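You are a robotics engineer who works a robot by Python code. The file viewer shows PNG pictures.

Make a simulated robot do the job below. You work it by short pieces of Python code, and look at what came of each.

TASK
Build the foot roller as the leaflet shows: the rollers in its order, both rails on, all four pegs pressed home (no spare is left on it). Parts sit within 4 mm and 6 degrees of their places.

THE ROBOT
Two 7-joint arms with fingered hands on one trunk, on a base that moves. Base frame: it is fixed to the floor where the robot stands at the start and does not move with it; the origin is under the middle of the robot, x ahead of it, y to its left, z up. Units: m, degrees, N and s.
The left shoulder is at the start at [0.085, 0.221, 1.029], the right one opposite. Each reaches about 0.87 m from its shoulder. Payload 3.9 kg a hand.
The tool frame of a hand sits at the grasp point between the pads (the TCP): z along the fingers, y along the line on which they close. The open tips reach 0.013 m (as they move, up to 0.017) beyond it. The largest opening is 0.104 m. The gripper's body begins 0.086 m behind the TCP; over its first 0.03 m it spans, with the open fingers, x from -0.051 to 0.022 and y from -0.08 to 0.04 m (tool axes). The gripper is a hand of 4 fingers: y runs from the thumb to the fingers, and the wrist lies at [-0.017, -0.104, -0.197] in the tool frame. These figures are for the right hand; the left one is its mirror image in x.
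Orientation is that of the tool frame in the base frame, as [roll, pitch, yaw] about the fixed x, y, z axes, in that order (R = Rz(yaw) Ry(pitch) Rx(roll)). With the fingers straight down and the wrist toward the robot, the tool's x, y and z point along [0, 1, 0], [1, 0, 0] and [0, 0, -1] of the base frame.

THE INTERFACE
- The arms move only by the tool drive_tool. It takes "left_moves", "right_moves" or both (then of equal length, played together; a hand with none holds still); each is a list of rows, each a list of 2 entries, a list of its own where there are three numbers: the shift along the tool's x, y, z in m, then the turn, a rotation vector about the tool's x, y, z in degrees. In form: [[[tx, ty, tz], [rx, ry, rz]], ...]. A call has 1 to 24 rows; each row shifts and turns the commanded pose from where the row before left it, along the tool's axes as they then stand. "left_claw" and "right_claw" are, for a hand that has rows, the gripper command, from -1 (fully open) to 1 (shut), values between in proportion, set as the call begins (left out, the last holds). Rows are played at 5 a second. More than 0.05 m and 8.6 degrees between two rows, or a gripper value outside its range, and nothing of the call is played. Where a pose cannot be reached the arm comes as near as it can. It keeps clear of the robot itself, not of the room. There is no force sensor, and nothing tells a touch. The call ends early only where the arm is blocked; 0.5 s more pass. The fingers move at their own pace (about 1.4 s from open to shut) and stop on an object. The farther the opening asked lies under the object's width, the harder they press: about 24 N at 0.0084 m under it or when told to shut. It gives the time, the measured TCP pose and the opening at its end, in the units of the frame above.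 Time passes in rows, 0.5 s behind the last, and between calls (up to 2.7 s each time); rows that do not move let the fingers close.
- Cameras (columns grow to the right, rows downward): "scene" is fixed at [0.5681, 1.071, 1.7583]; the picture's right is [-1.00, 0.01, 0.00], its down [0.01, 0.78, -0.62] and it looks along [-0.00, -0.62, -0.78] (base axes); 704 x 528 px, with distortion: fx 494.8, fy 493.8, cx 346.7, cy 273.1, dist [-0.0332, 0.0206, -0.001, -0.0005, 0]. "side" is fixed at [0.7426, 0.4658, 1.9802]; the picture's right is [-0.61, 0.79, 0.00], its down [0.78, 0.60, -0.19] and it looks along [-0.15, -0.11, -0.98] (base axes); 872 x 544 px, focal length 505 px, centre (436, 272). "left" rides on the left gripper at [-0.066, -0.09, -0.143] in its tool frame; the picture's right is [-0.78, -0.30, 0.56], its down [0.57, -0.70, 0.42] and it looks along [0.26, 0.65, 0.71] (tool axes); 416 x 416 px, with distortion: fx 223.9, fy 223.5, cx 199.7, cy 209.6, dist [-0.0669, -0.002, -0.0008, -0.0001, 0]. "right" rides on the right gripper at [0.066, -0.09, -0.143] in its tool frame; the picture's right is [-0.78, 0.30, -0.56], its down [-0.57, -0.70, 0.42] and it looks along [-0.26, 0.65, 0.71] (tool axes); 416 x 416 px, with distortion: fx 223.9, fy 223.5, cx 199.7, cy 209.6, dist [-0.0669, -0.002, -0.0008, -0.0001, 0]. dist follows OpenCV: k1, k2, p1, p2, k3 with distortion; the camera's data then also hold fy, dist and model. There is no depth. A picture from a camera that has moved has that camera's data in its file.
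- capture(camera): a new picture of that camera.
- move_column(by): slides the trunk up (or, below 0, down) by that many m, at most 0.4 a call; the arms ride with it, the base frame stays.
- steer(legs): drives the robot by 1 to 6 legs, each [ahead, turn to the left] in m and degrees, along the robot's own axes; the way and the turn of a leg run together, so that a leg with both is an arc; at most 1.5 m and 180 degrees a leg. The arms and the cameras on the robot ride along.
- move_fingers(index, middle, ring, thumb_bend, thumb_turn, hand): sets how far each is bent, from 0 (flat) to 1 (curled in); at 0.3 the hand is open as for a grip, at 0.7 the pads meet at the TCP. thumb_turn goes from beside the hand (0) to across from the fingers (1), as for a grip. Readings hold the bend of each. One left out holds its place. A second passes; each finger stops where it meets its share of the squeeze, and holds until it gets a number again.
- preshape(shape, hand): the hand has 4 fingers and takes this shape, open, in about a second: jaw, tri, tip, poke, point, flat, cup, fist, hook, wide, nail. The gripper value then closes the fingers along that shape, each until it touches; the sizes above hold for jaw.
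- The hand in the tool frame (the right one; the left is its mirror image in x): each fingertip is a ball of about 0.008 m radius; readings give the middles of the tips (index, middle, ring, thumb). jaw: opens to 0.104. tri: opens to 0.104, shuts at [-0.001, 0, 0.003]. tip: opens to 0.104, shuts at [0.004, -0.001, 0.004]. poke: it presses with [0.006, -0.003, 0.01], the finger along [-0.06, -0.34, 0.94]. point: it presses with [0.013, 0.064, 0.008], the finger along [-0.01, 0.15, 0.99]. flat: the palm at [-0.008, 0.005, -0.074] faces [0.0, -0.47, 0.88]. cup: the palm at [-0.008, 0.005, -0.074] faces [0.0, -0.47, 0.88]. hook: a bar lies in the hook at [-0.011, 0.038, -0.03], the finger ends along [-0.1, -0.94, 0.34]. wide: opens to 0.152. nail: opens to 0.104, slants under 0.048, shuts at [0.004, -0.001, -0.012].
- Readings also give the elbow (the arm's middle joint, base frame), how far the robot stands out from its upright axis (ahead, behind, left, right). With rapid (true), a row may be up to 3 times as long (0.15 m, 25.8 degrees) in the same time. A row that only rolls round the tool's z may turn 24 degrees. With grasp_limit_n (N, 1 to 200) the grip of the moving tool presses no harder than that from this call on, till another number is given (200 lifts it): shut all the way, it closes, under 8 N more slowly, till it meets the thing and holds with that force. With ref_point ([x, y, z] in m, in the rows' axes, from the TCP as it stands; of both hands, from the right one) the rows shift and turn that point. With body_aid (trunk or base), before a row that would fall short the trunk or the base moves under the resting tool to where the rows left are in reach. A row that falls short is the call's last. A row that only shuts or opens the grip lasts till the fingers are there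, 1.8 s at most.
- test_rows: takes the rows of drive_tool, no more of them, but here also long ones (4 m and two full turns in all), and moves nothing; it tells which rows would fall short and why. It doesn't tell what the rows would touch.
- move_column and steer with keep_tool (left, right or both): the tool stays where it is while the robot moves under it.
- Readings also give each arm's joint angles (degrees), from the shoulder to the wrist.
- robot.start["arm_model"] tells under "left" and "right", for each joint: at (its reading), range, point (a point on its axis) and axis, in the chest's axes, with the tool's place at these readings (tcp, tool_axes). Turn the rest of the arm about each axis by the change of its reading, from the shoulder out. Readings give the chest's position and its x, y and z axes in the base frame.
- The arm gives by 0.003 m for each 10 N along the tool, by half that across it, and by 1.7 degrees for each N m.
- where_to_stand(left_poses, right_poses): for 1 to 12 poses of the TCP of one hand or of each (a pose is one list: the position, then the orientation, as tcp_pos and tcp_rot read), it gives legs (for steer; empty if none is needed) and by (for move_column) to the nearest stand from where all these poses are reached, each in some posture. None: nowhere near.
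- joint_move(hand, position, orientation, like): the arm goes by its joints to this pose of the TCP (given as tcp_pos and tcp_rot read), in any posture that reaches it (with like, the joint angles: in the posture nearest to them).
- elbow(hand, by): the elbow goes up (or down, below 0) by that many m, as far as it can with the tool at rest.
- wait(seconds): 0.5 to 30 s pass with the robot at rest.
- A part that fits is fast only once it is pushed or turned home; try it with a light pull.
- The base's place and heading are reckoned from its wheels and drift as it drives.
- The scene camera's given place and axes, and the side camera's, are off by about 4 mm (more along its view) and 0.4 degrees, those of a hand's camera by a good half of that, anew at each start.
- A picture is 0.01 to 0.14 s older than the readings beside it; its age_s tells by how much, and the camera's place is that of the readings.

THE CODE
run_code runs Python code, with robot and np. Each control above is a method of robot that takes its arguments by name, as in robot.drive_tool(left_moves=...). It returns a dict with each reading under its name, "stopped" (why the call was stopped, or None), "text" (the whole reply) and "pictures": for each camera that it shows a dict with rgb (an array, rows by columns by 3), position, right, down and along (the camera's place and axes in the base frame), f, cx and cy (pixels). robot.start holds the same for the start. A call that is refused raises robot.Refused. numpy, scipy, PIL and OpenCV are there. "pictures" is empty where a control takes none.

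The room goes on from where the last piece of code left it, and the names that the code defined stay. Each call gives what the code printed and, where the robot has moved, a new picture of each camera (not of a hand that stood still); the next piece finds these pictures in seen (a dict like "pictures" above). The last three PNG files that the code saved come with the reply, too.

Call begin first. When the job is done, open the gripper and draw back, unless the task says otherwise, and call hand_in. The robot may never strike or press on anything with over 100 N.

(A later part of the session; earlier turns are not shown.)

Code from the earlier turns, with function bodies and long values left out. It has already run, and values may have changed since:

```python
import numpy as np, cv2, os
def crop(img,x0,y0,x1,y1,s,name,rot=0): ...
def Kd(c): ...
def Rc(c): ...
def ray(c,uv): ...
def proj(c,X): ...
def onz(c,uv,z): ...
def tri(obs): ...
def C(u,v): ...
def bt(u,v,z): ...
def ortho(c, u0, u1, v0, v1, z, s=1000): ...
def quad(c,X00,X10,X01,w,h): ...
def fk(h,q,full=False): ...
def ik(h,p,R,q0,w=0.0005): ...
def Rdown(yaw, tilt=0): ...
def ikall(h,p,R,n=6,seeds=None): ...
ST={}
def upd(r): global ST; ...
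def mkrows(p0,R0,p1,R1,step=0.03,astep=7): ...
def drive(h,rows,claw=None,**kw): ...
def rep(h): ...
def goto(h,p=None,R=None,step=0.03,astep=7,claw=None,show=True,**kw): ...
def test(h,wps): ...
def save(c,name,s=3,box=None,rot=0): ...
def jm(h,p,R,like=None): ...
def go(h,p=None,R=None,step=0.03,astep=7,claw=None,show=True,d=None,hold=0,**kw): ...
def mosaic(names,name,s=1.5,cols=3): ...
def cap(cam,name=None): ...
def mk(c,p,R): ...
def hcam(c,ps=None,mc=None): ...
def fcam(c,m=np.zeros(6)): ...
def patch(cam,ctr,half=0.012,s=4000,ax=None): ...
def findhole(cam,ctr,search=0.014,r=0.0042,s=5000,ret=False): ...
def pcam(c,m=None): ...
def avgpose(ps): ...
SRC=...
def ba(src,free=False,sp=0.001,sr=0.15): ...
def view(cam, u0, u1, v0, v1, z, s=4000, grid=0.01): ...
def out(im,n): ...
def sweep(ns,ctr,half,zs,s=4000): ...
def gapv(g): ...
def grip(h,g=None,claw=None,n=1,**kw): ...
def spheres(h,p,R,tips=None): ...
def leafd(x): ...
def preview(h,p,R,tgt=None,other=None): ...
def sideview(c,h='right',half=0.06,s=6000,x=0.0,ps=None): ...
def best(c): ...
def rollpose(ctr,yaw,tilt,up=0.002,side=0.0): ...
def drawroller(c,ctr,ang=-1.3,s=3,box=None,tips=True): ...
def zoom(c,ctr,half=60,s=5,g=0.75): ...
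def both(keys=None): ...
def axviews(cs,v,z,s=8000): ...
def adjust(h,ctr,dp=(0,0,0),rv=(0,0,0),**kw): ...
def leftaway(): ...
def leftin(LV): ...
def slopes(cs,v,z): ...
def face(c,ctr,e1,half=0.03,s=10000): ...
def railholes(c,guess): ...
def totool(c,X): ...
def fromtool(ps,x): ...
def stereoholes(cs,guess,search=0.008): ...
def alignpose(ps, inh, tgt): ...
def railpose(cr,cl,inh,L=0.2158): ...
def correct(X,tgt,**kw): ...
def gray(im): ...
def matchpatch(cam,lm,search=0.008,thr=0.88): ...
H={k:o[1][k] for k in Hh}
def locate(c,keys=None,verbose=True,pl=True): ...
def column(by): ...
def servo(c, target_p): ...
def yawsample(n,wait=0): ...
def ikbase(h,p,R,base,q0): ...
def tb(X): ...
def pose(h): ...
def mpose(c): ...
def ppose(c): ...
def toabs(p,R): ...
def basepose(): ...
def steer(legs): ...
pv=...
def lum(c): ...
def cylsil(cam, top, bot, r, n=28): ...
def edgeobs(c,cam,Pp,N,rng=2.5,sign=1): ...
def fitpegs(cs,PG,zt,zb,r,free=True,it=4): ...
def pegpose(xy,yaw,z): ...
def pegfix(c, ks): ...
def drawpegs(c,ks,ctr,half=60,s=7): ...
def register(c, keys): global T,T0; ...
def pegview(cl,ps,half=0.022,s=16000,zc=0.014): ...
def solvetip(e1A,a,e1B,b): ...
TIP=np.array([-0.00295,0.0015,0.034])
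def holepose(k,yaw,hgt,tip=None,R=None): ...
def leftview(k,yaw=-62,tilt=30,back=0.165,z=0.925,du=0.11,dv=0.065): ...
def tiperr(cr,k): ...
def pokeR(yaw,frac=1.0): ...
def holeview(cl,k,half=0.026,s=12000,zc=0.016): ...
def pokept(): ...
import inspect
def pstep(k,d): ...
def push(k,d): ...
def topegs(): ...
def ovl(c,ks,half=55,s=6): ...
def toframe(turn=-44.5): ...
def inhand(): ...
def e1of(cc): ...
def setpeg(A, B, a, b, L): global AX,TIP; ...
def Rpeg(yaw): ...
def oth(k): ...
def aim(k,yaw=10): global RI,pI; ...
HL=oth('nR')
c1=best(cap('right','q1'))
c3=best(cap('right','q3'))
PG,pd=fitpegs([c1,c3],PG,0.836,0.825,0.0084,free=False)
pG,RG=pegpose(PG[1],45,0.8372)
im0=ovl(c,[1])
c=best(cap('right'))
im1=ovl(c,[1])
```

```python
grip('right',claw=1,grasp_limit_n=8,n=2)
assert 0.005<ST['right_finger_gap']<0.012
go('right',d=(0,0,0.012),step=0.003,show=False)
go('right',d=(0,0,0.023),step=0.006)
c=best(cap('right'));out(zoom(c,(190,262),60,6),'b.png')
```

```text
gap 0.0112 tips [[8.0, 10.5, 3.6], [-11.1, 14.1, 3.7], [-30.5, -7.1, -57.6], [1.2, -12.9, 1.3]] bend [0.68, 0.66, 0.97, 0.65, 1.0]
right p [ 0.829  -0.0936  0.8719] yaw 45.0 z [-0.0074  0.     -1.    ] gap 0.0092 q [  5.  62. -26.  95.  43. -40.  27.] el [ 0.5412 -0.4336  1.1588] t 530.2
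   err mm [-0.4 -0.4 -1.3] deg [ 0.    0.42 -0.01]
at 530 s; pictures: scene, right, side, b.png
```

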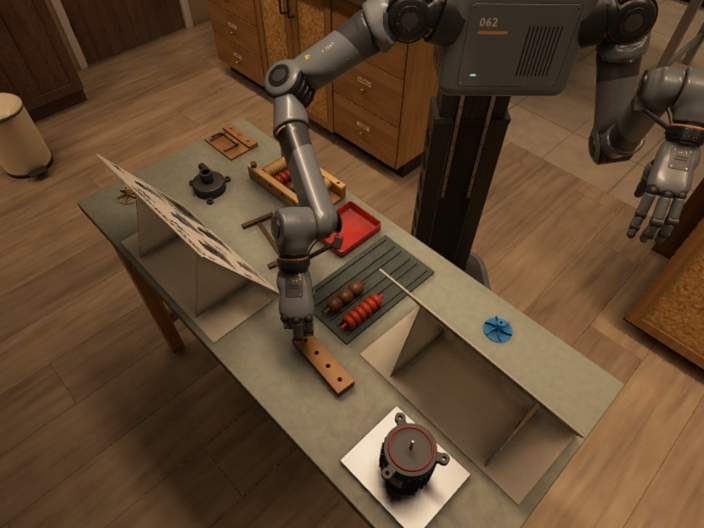

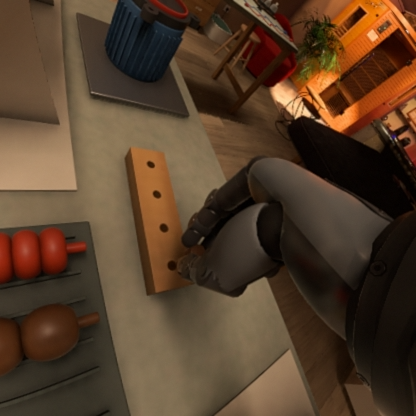

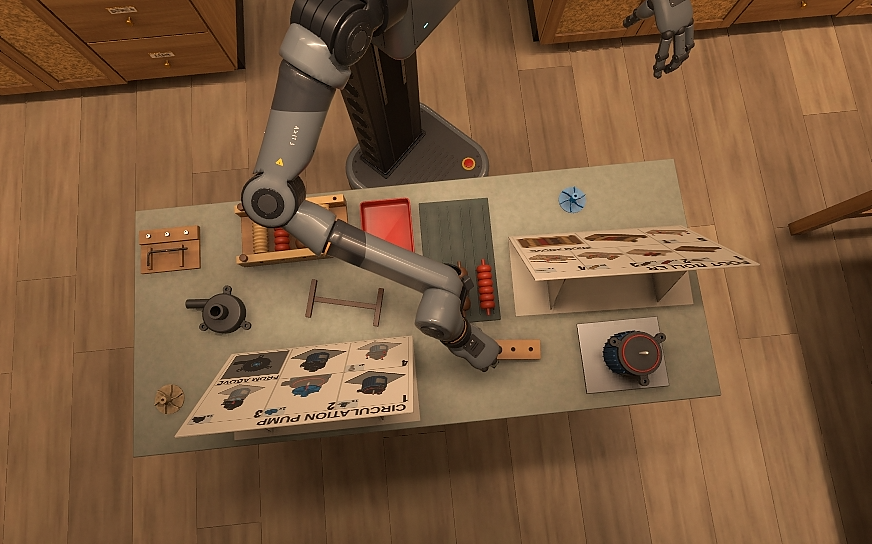

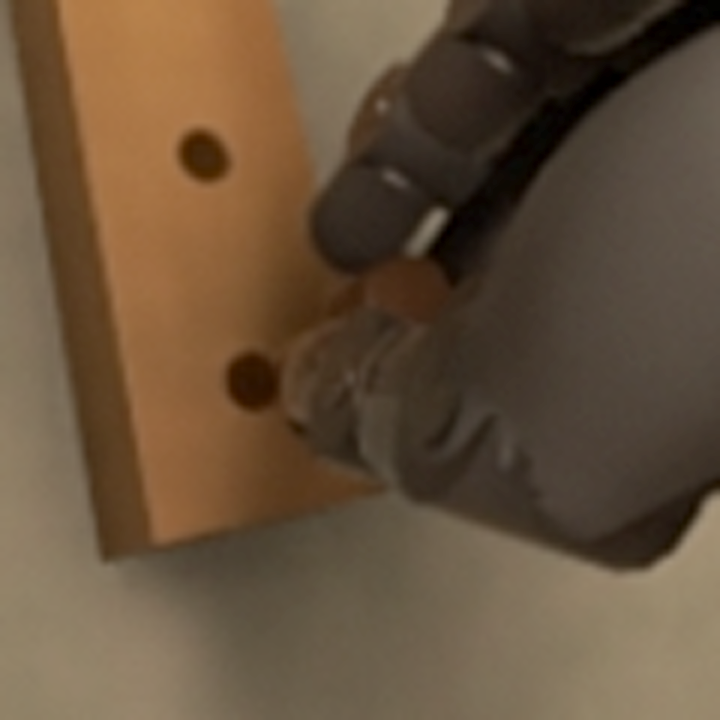

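```python
toframe()
c=cap('right');register(c,HL);print(basepose())
A,B=inhand()
```

```text
right p [ 0.6999 -0.1106  0.9691] yaw 68.6 z [-0.0059  0.0042 -1.    ] gap 0.0094 q [-20.  94. -11. 127.  62. -27.  20.] el [ 0.5303 -0.4985  1.3171] t 533.5
   err mm [-0.1 -0.6 -0.9] deg [ 0.24  0.34 -0.41]
base [ 0.0576 -0.2441 -0.6067]
left p [ 0.5044 -0.0358  1.1018] yaw -20.5 z [-0.001   0.0022 -1.    ] gap 0.104 q [   6.   15.   -4.  144.   22. -109.    4.] el [0.1907 0.0473 1.0291] t 536.9
right p [ 0.509  -0.5966  0.9701] yaw 24.5 z [-0.0045  0.0056 -1.    ] gap 0.0088 q [-21.  94. -11. 127.  62. -27.  20.] el [ 0.1203 -0.7536  1.3192] t 536.9
(np.float64(0.05757804353287253), np.float64(-0.24408128298015774), np.float64(-0.6067027144681845))
register by ['p0', 'p1', 'p2', 'p3', 'p4', 'p5', 'p6', 'p7', 'p8', 'p9', 'p10', 'p13', 'p15'] shift mm [1.8 0.8] yaw 0.32 dz 0.2 rms 0.21
(np.float64(0.057409243026036935), np.float64(-0.24583428616808845), np.float64(-0.287175080319102))
right p [ 0.5408 -0.4918  0.9545] yaw 10.3 z [ 0.0072 -0.0005 -1.    ] gap 0.0088 q [  0.  65. -30. 129.  26. -57.  46.] el [ 0.151  -0.7243  1.1709] t 538.9
   err mm [ 0.8 -1.8 -0.5] deg [-0.03 -0.41  0.31]
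left p [ 0.65   -0.4244  0.9299] yaw -62.3 z [ 0.2485 -0.4647 -0.8499] gap 0.104 q [ 34.  10. -49.  78.  50. -25. -21.] el [ 0.3131 -0.0147  1.0763] t 544.9
   err mm [ 0.   0.6 -0.1] deg [ 0.27 -0.08 -0.19]
right by p3 p5 p6 p7 p8 p9 p13 shift [-0.1  -0.08 -0.17] rms 0.22 max 0.5 fit-cmd [ 1.1 -0.8 -0.6]
left by p1 p3 p11 shift [-0.36  1.67 -0.19] rms 0.50 max 0.8 fit-cmd [ 0.1  1.9 -0.9]
right-hand axis in tool [ 0.056 -0.998  0.   ] view dir in tool [-0.94  -0.053  0.336]
right p [ 0.5414 -0.4916  0.9542] yaw 75.0 z [ 0.0076  0.0016 -1.    ] gap 0.0099 q [ 20.  75. -35. 114.  98. -54. -47.] el [ 0.2178 -0.7363  1.2337] t 547.3
   err mm [ 1.4 -1.6 -0.8] deg [ 0.09 -0.44  0.01]
right by nL p5 p11 p15 shift [0.72 1.24 0.6 ] rms 1.25 max 3.5 fit-cmd [ 1.1  0.4 -0.3]
left by p1 p3 p11 shift [-0.48  1.57 -0.18] rms 0.50 max 0.9 fit-cmd [ 0.1  1.7 -1.1]
right-hand axis in tool [ 0.93  -0.366  0.   ] view dir in tool [-0.345 -0.875  0.339]
at 547 s; pictures: scene, right, left, side, a.png
```

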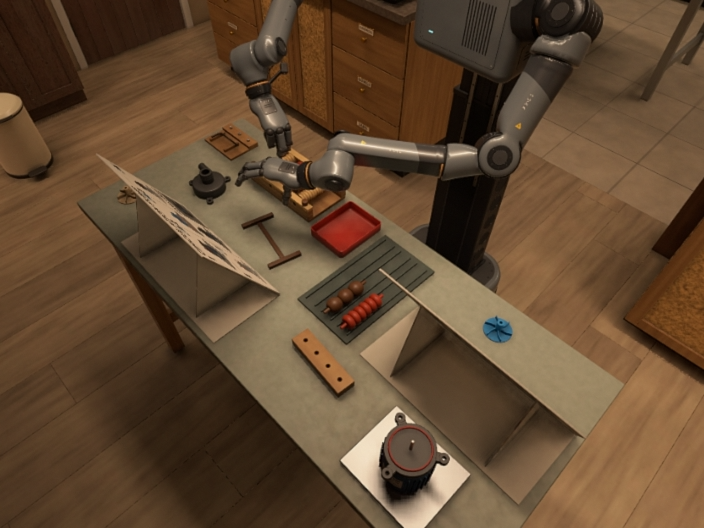

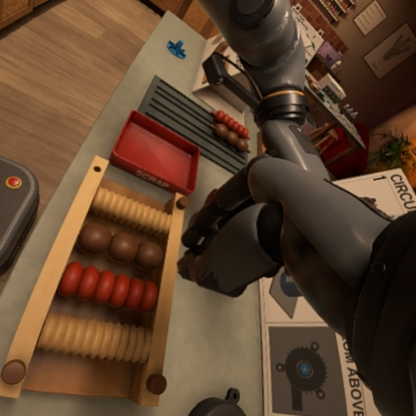

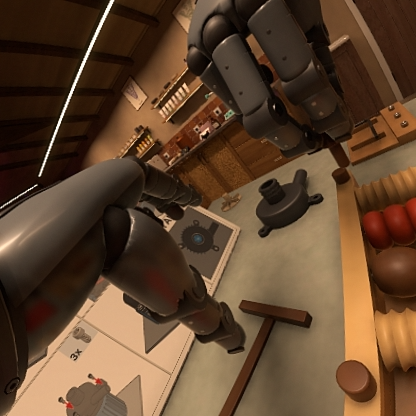

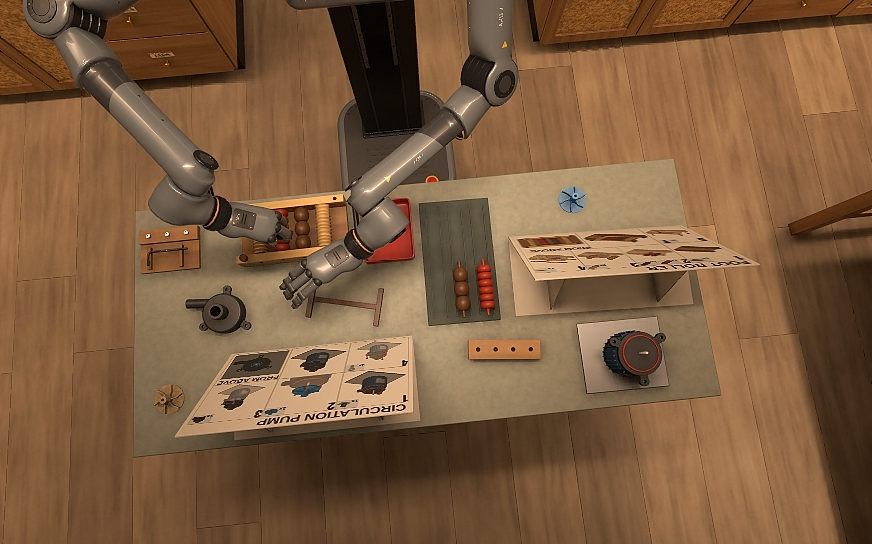

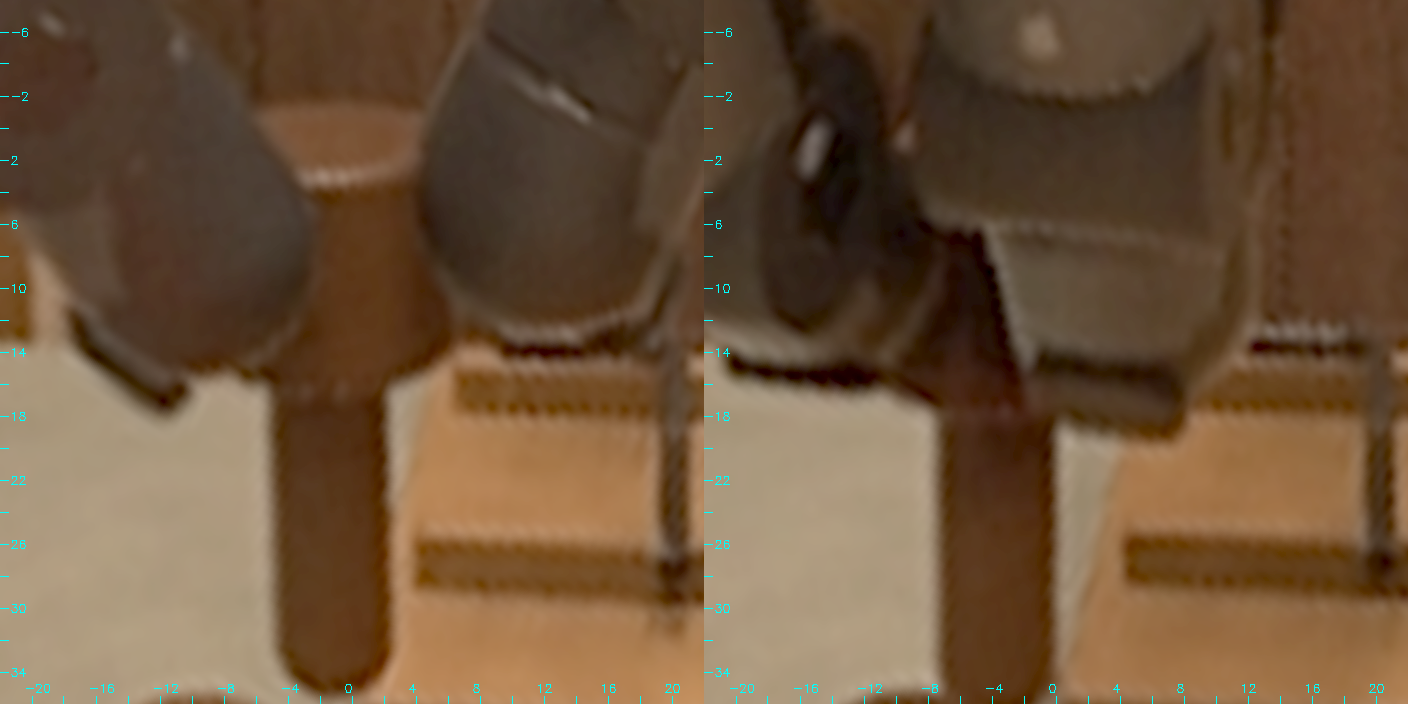

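```python
locate(B[0],[]);
setpeg(A,B,[(18,328.5),(32,334)],[(20,292.5),(32,293.5)],34.5)
f=findhole(hcam(B[0]),H['nL'],search=0.004);print(f['X'],f['res'],H['nL'],H['fNL'])
LVn=(H['nL']*[1,1,0]+[0.10,0.075,0.925],Rdown(-72,30))
go('left',(0.60,-0.32,0.96),Rdown(-66,26),show=False);go('left',*LVn)
go('right',(0.50,-0.45,0.955),Rdown(35))
cr,cl=both([])
X=stereoholes([cr,cl,B[0]],[H['nL']],0.004)
out(np.hstack([zoom(cr,H['nL'],30,10),zoom(cl,H['nL'],30,10)]),'a.png')
```

```text
right by p5 p11 p15 shift [-0.04  1.12  1.24] rms 1.17 max 2.8 fit-cmd [0.3 0.3 0.3]
TIP [-3.5512  0.8332 34.5   ] AX [-0.0041 -0.0248  0.9997] 1.4407112203486352
[ 0.4449 -0.3748  0.8507] 5.472431063080023e-05 [ 0.4458 -0.3752  0.8507] [ 0.4455 -0.3747  0.8426]
left p [ 0.5482 -0.3017  0.9239] yaw -71.7 z [ 0.1548 -0.4754 -0.866 ] gap 0.104 q [ 20.  36. -48. 108.  70. -30. -35.] el [0.25   0.1233 1.0833] t 549.7
   err mm [ 2.4 -1.5 -1.1] deg [-0.03  0.1   0.21]
right p [ 0.5009 -0.4503  0.9537] yaw 34.9 z [ 0.0019  0.0034 -1.    ] gap 0.0096 q [  2.  75. -35. 134.  40. -44.  26.] el [ 0.1562 -0.743   1.2163] t 551.4
   err mm [ 0.9 -0.3 -1.3] deg [ 0.2  -0.11 -0.09]
right by p0 p2 p6 p7 p8 p13 shift [ 0.41 -0.28  0.28] rms 0.22 max 0.6 fit-cmd [ 1.3 -0.5 -0.7]
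left by p2 shift [ 0.14  0.78 -0.23] rms 0.23 max 0.3 fit-cmd [ 2.  -0.3 -1.4]
  stereo [ 0.4457 -0.3752  0.8509] [0.56 0.31 0.76]
at 551 s; pictures: scene, right, left, side, a.png
```

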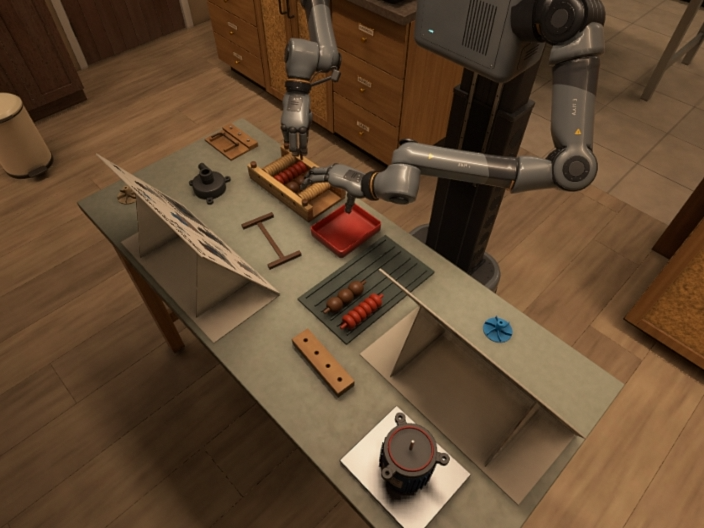

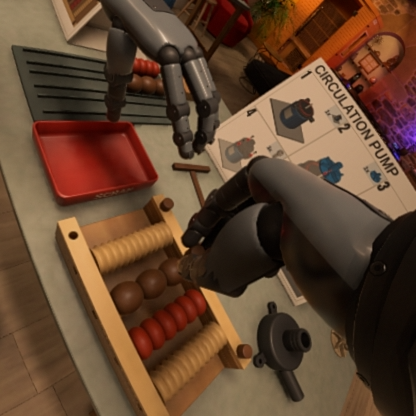

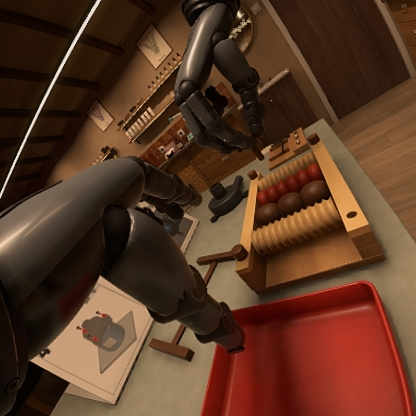

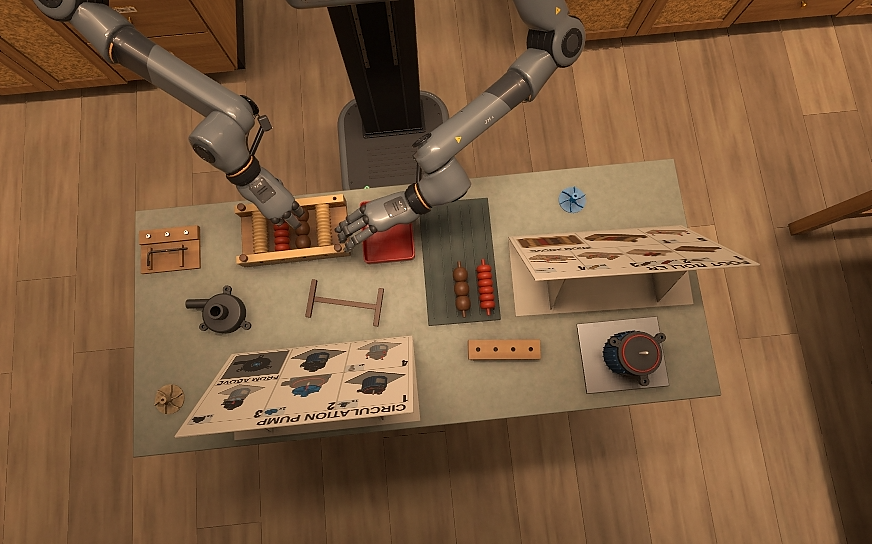

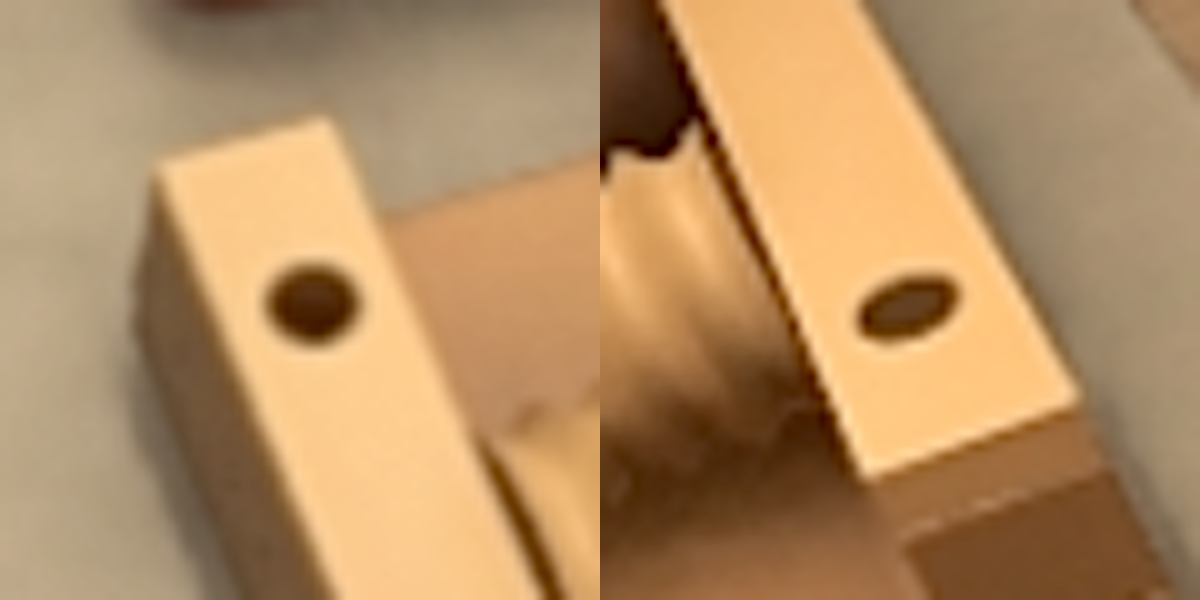

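```python
cr,cl=aim('nL')
```

```text
right p [ 0.4443 -0.3718  0.9172] yaw 9.9 z [ 0.0241  0.0042 -0.9997] gap 0.0094 q [ -6.  49. -49. 136.  -7. -68.  57.] el [ 0.1183 -0.6735  1.097 ] t 553.8
   err mm [ 0.8  0.4 -1. ] deg [-0.23 -0.02 -0.09]
left p [ 0.5481 -0.3017  0.9237] yaw -71.6 z [ 0.1538 -0.4742 -0.8669] gap 0.104 q [ 21.  36. -48. 108.  71. -30. -34.] el [0.2512 0.1247 1.084 ] t 554.1
   err mm [ 2.3 -1.5 -1.3] deg [0.03 0.22 0.31]
right by nL p4 p6 p7 p8 p9 p10 p13 shift [ 0.1   1.76 -0.31] rms 0.40 max 1.0 fit-cmd [ 0.6  2.1 -1.8]
left by nL p2 shift [-0.05  0.86 -0.36] rms 0.18 max 0.4 fit-cmd [ 1.7 -0.3 -1.8]
[ 0.6014  1.9617 31.2387]
right p [ 0.4456 -0.3745  0.8925] yaw 9.9 z [ 0.0241  0.0042 -0.9997] gap 0.0085 q [ -7.  49. -50. 132.  -8. -64.  58.] el [ 0.1154 -0.6724  1.0988] t 555.5
   err mm [ 2.6 -0.3  0.5] deg [-0.23 -0.02 -0.09]
right by p4 p6 p7 p8 p9 p10 p13 shift [ 0.21  0.18 -0.09] rms 0.29 max 0.7 fit-cmd [ 1.4 -0.2 -0. ]
left by p2 shift [ 0.09  0.79 -0.39] rms 0.25 max 0.4 fit-cmd [ 1.9 -0.4 -1.7]
[ 0.707  -2.5221  6.7652]
at 556 s; pictures: scene, right, side, a.png
```

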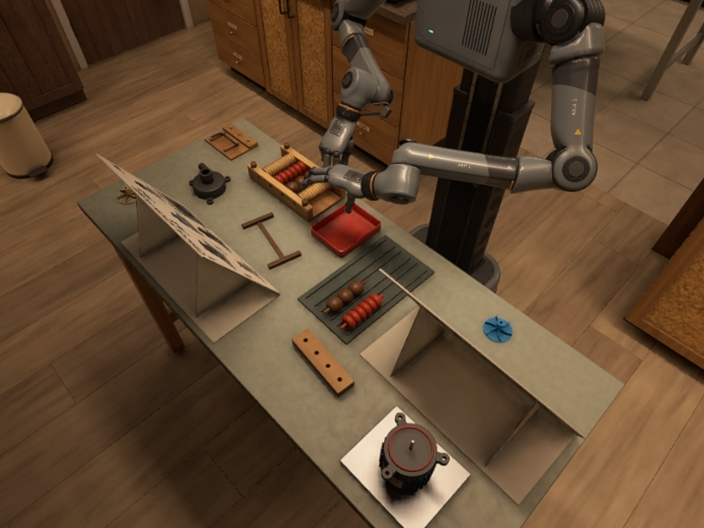

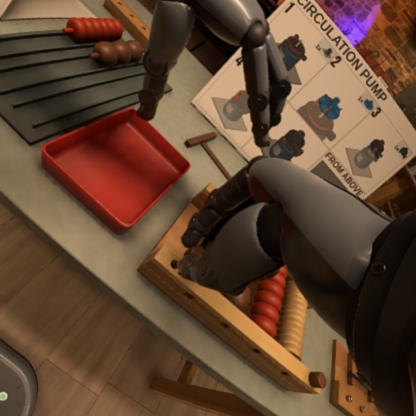

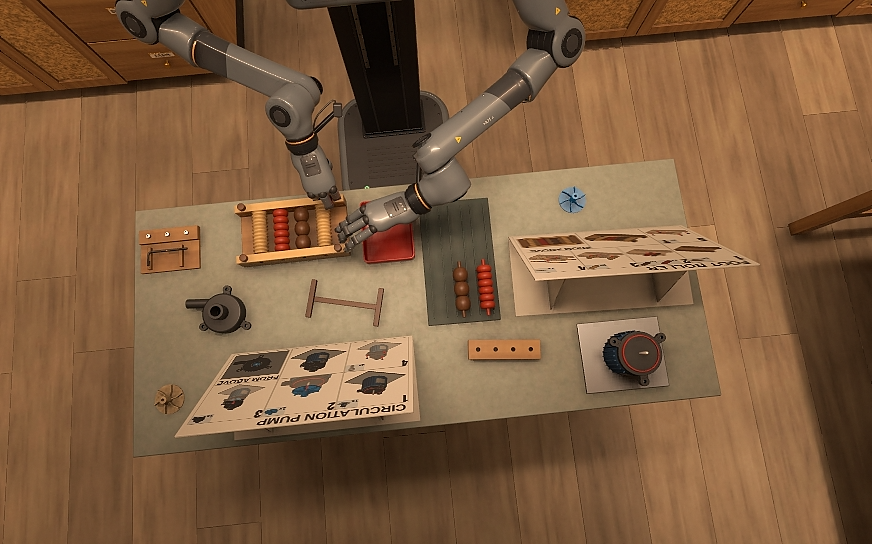

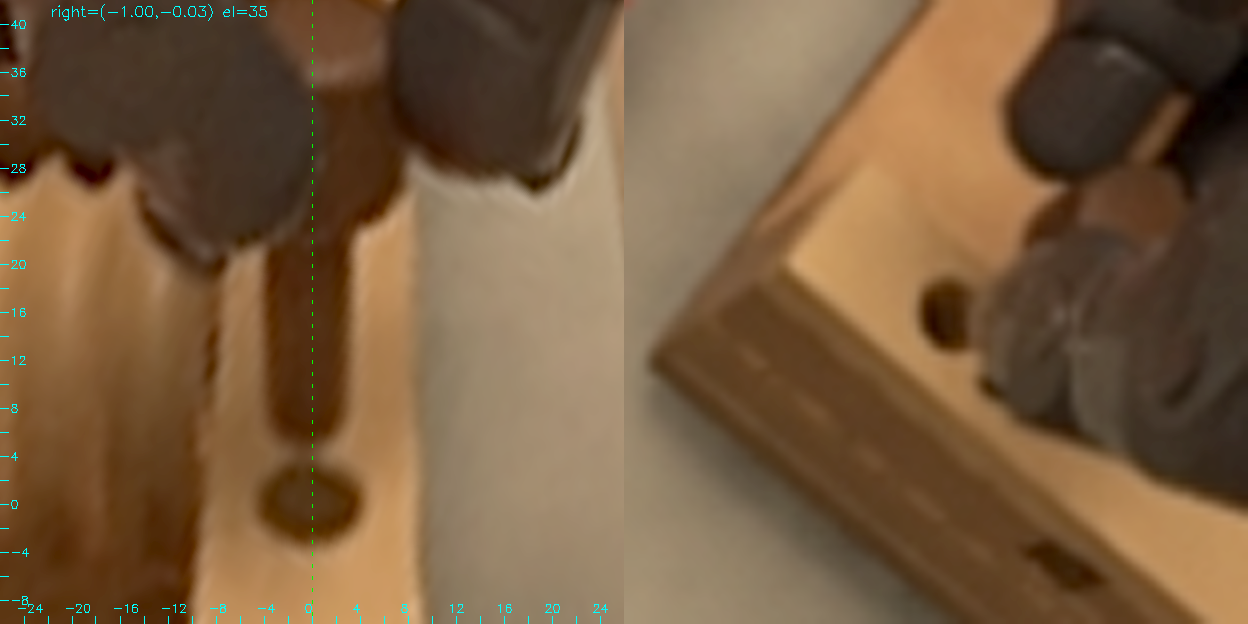

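```python
def drawhole(c,k,half=24,s=14,r=0.00425):
    cam=hcam(c);x,y=np.round(proj(cam,H[k])[0]).astype(int);im=zoom(c,(x,y),half,s)
    a=np.linspace(0,2*np.pi,24,endpoint=False)
    P=[(H[k]+r*np.c_[np.cos(a),np.sin(a),0*a],(0,255,0))]
    if c['cam']=='right':
        t=fromtool(c['fit'],TIP);P.append((np.r_[t[:2],H[k][2]]+0.00365*np.c_[np.cos(a),np.sin(a),0*a],(0,200,255)))
    for X,col in P:
        for p in proj(cam,X): cv2.circle(im,(int((p[0]-x+half+0.5)*s),int((p[1]-y+half+0.5)*s)),2,col,-1)
    return im
print(findhole(hcam(cr),H['nL'],search=0.004))
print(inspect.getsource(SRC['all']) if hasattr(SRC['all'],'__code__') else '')
out(drawhole(cr,'nL'),'a.png')
```

```text
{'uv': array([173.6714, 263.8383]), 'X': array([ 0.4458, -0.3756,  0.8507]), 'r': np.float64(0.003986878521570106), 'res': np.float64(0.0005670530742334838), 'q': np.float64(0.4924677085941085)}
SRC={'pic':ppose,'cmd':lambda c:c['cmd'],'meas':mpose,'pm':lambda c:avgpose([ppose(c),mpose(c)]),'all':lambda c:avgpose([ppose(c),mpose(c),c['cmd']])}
at 556 s; pictures: a.png
```

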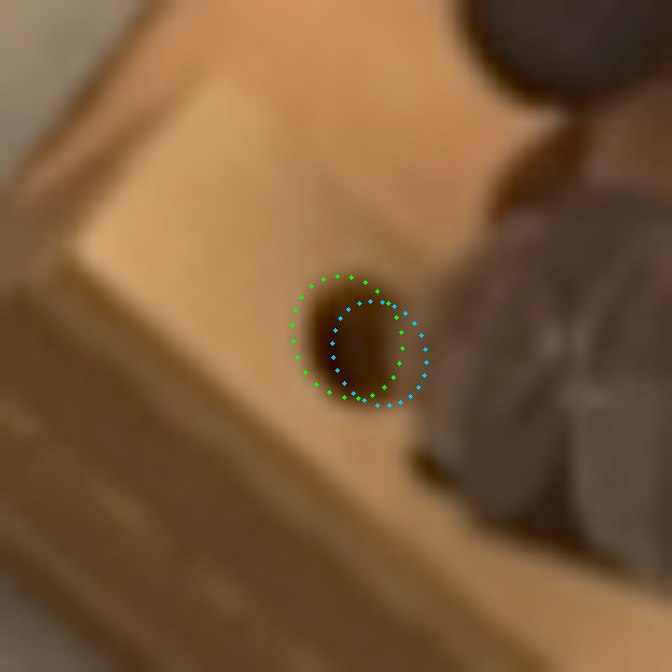

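```python
HL=[]
im0,cr,cl=push('nL',(-0.0002,0.0016,-0.0045))
out(np.hstack([im0,cv2.resize(drawhole(cr,'nL'),(624,624))]),'a.png')
```

```text
right p [ 0.4428 -0.373   0.8874] yaw 9.9 z [ 0.0241  0.0042 -0.9997] gap 0.0085 q [ -7.  49. -51. 131.  -9. -64.  58.] el [ 0.1127 -0.6707  1.0972] t 556.6
   err mm [ 0.  -0.3 -0.1] deg [-0.23 -0.02 -0.09]
right by p4 p6 p7 p8 p9 p10 p13 shift [0.32 0.21 0.26] rms 0.26 max 0.6 fit-cmd [0.3 0.  0. ]
left by p2 shift [ 0.09  0.82 -0.4 ] rms 0.26 max 0.4 fit-cmd [ 1.9 -0.4 -1.8]
[-0.5 -0.7  2.3] [[8.3, 8.7, 2.6], [-10.7, 14.0, 2.4], [-30.0, -4.5, -65.3], [0.4, -13.5, 3.4]]
at 557 s; pictures: scene, right, side, a.png
```

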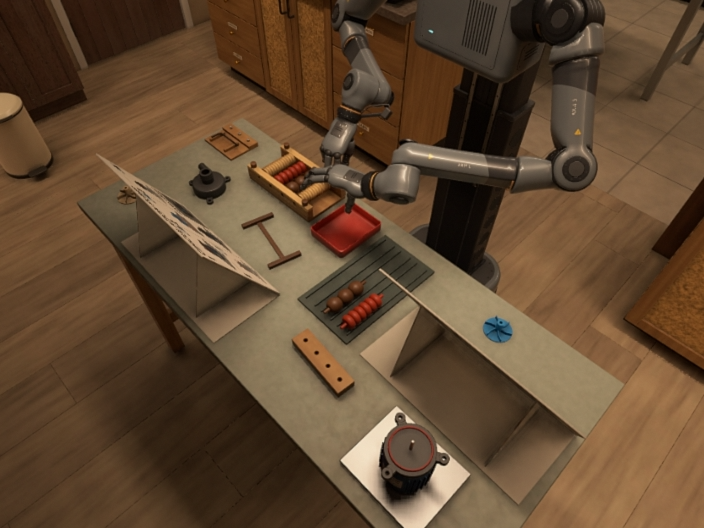

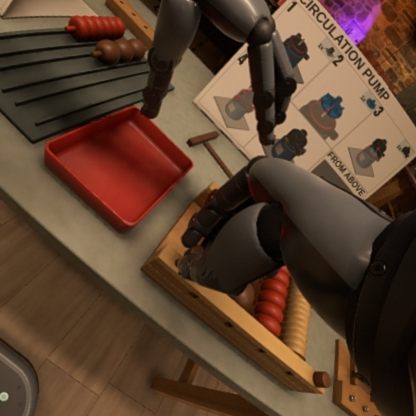

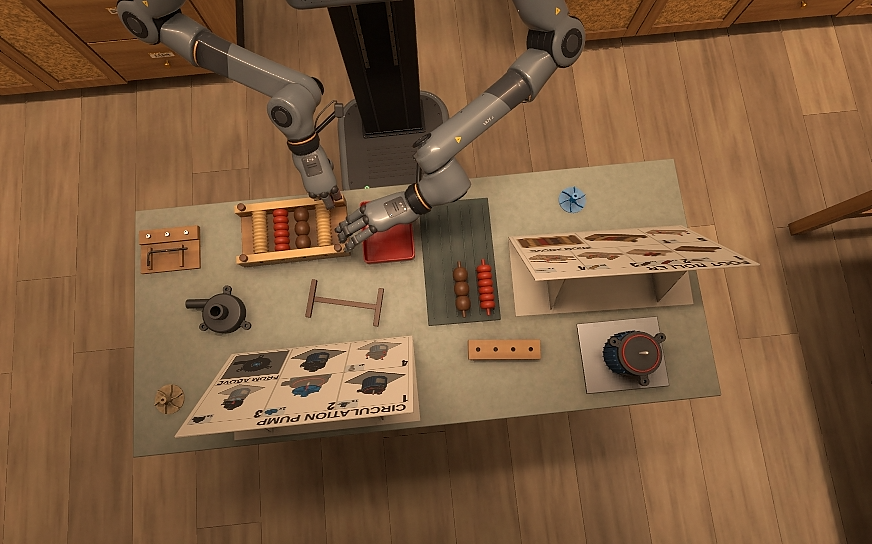

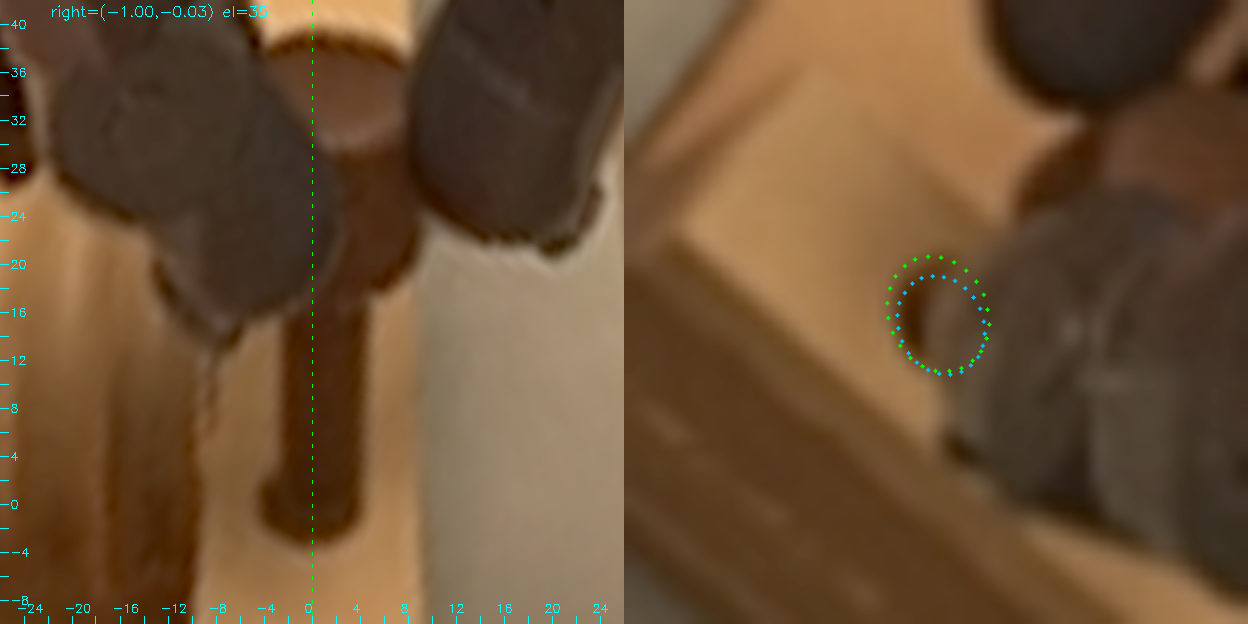

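```python
im0,cr,cl=push('nL',(0.0007,-0.0002,-0.0015))
im1,cr,cl=push('nL',(0,0,-0.0035))
out(np.hstack([im0,im1]),'a.png')
```

```text
right p [ 0.4449 -0.3735  0.8857] yaw 9.9 z [ 0.0241  0.0042 -0.9997] gap 0.0085 q [ -7.  49. -51. 131.  -9. -63.  58.] el [ 0.1136 -0.6697  1.0964] t 557.3
   err mm [ 1.5 -0.6 -0.3] deg [-0.23 -0.02 -0.09]
right by p4 p6 p7 p8 p9 p10 p13 shift [0.31 0.29 0.16] rms 0.26 max 0.6 fit-cmd [ 1.  -0.1 -0.2]
left by p2 shift [ 0.09  0.78 -0.38] rms 0.25 max 0.4 fit-cmd [ 1.9 -0.4 -1.8]
[ 0.9 -0.9  0.6] [[8.3, 8.7, 2.6], [-10.7, 14.0, 2.4], [-30.0, -4.5, -65.3], [0.4, -13.5, 3.4]]
right p [ 0.4447 -0.3727  0.8819] yaw 9.9 z [ 0.0241  0.0042 -0.9997] gap 0.0084 q [ -7.  48. -51. 130. -10. -63.  58.] el [ 0.1138 -0.6718  1.0958] t 558.2
   err mm [ 1.2  0.1 -0.6] deg [-0.23 -0.02 -0.09]
right by p4 p6 p7 p8 p9 p10 p12 p13 shift [ 0.37  0.17 -0.02] rms 0.28 max 0.7 fit-cmd [ 0.9  0.4 -0.4]
left by p2 shift [ 0.09  0.79 -0.41] rms 0.25 max 0.4 fit-cmd [ 1.8 -0.4 -1.7]
[ 0.7 -0.5 -3.1] [[8.3, 8.7, 2.6], [-10.7, 14.0, 2.4], [-30.0, -4.5, -65.3], [-0.1, -12.1, 3.2]]
at 558 s; pictures: scene, right, side, a.png
```

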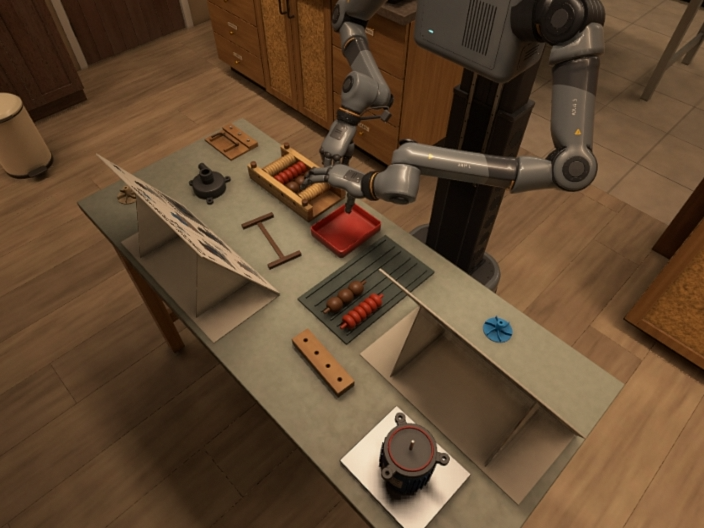

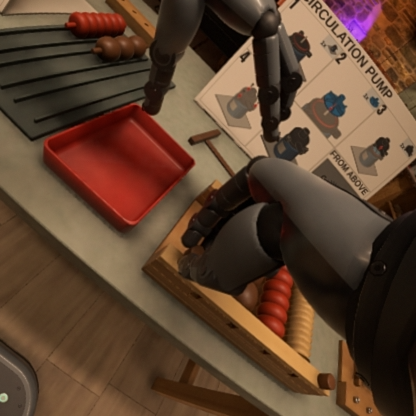

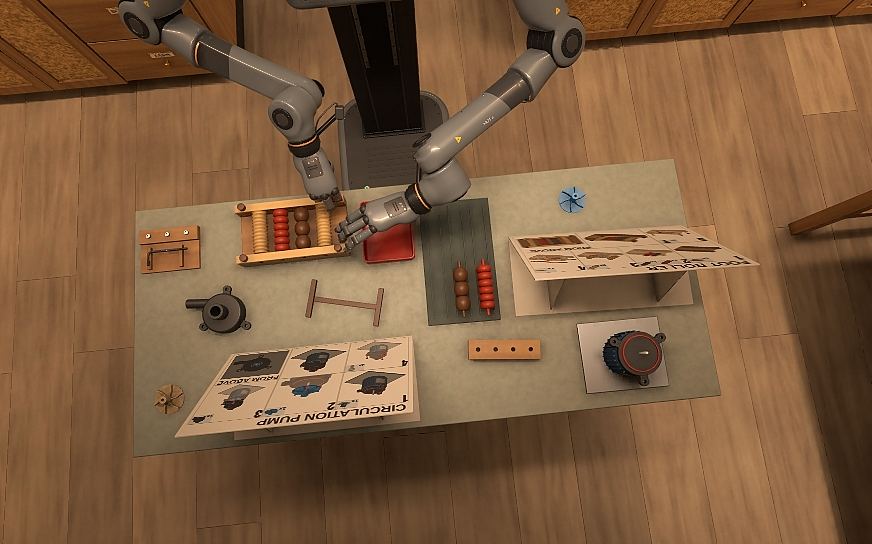

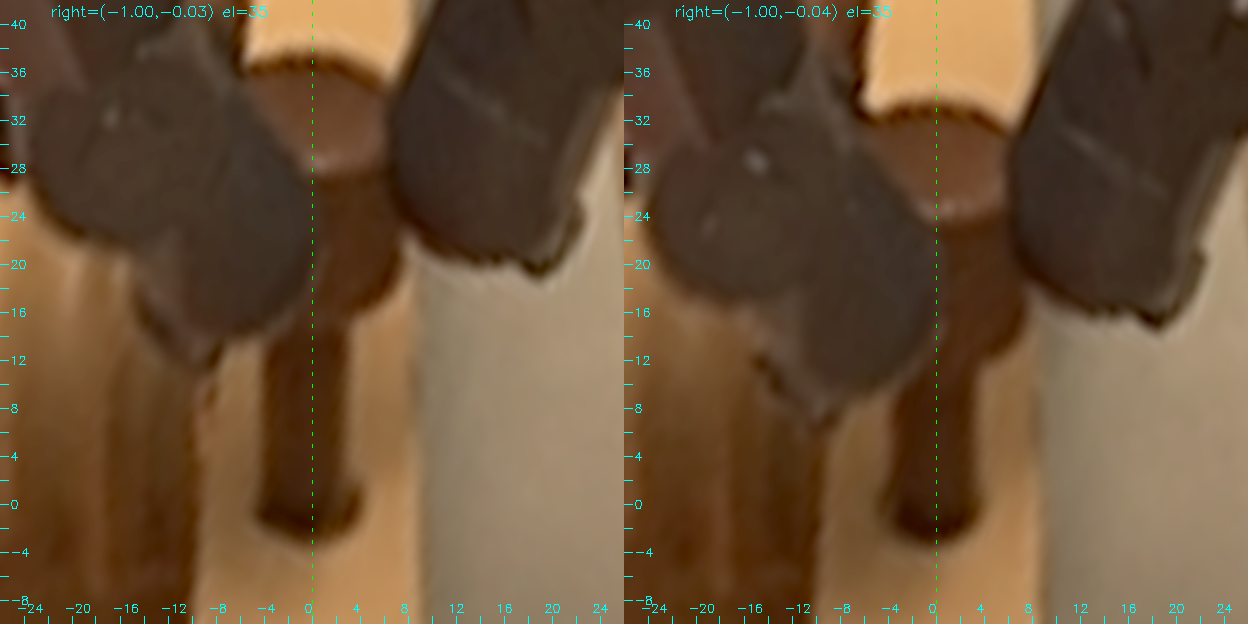

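```python
im0,cr,cl=push('nL',(0,0,-0.006))
grip('right',claw=1,n=2,grasp_limit_n=200)
im1,cr,cl=push('nL',(0,0,-0.005))
out(np.hstack([im0,im1]),'a.png')
```

```text
right p [ 0.4442 -0.3715  0.8795] yaw 9.9 z [ 0.0258  0.0045 -0.9997] gap 0.0088 q [ -7.  48. -51. 129. -10. -62.  59.] el [ 0.1121 -0.6689  1.097 ] t 559.3
   err mm [0.8 1.4 3. ] deg [-0.22 -0.12 -0.09]
right by p4 p6 p7 p8 p9 p10 p12 p13 shift [0.65 0.02 0.5 ] rms 0.40 max 1.1 fit-cmd [1.3 1.2 2.3]
left by p2 shift [ 0.14  0.77 -0.21] rms 0.22 max 0.3 fit-cmd [ 1.3 -0.2 -1.7]
[ 1.2  0.4 -6.4] [[8.3, 8.7, 2.6], [-10.7, 14.0, 2.4], [-30.0, -4.5, -65.3], [-0.1, -12.1, 3.2]]
gap 0.0075 tips [[6.1, 7.6, 3.7], [-10.7, 14.0, 2.4], [-29.7, -3.4, -63.9], [1.0, -9.9, 2.2]] bend [0.7, 0.67, 1.0, 0.67, 1.0]
right p [ 0.4455 -0.3738  0.8751] yaw 9.9 z [ 0.0258  0.0045 -0.9997] gap 0.0082 q [ -7.  48. -51. 129. -10. -61.  59.] el [ 0.1089 -0.6678  1.0933] t 561.3
   err mm [ 2.  -0.9  3.6] deg [-0.22 -0.12 -0.09]
right by p0 p2 p4 p6 p7 p8 p9 p10 p12 shift [0.19 0.37 0.54] rms 0.28 max 0.7 fit-cmd [1.3 0.3 2.7]
left by p2 shift [ 0.14  0.76 -0.22] rms 0.22 max 0.3 fit-cmd [ 1.4 -0.2 -1.7]
[  1.3  -0.6 -11.1] [[6.1, 7.6, 3.7], [-10.7, 14.0, 2.4], [-29.9, -3.9, -65.0], [1.0, -9.9, 2.2]]
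at 561 s; pictures: scene, right, side, a.png
```

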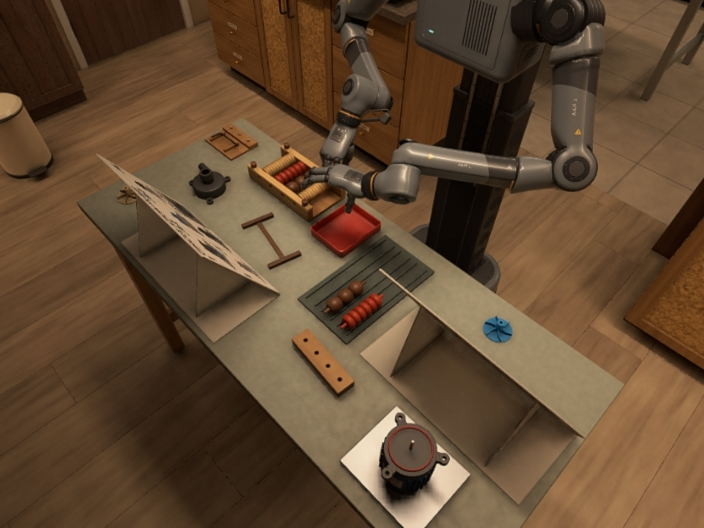

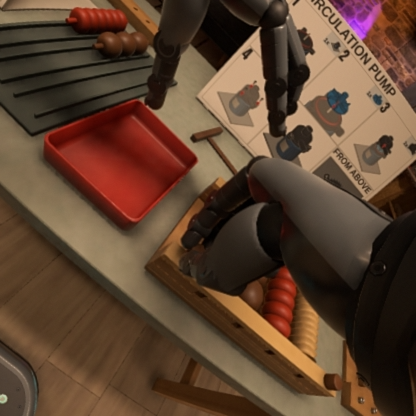

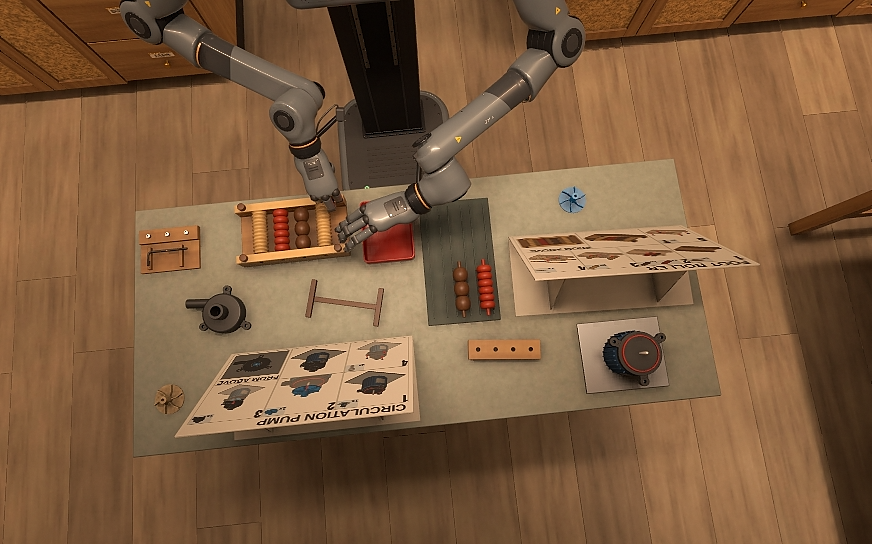

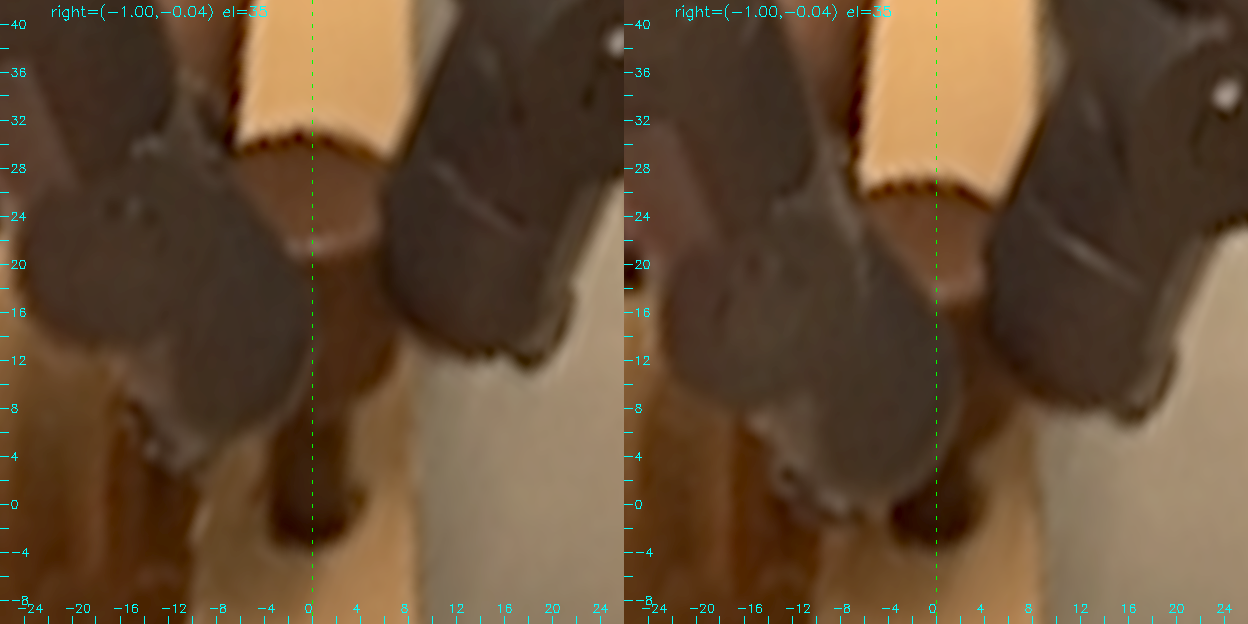

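```python
im0,cr,cl=push('nL',(-0.0012,0,-0.005))
im1,cr,cl=push('nL',(0,-0.0002,-0.005))
out(np.hstack([im0,im1]),'a.png')
```

```text
right p [ 0.4442 -0.3713  0.8705] yaw 10.1 z [ 0.0306  0.0072 -0.9995] gap 0.0082 q [ -7.  48. -51. 128. -11. -61.  59.] el [ 0.11   -0.6666  1.0925] t 562.4
   err mm [2.  1.5 4. ] deg [-0.06 -0.4   0.11]
right by p0 p2 p4 p6 p7 p8 p9 p10 p12 shift [0.48 0.18 2.17] rms 0.30 max 0.7 fit-cmd [1.9 0.9 4.9]
left by p2 shift [ 0.1   0.54 -0.19] rms 0.17 max 0.2 fit-cmd [ 0.7  0.1 -1.3]
[  0.8   0.  -13.8] [[6.1, 7.6, 3.7], [-10.7, 14.0, 2.4], [-29.9, -3.9, -65.0], [-0.8, -9.4, 1.7]]
right p [ 0.4459 -0.3705  0.8697] yaw 10.1 z [ 0.0323  0.0075 -0.9994] gap 0.0083 q [ -7.  47. -51. 128. -11. -60.  59.] el [ 0.1082 -0.665   1.089 ] t 563.5
   err mm [3.7 2.6 8.2] deg [-0.05 -0.49  0.11]
right by p0 p2 p4 p6 p7 p8 p9 p10 p12 shift [0.41 0.12 3.05] rms 0.30 max 0.7 fit-cmd [2.2 1.6 8.4]
left by p2 shift [ 0.11  0.48 -0.1 ] rms 0.15 max 0.2 fit-cmd [ 0.4  0.  -1.1]
[  1.2   0.5 -15.3] [[6.1, 7.6, 3.7], [-10.7, 14.0, 2.4], [-29.9, -3.9, -65.0], [-0.8, -9.4, 1.7]]
at 564 s; pictures: scene, right, side, a.png
```

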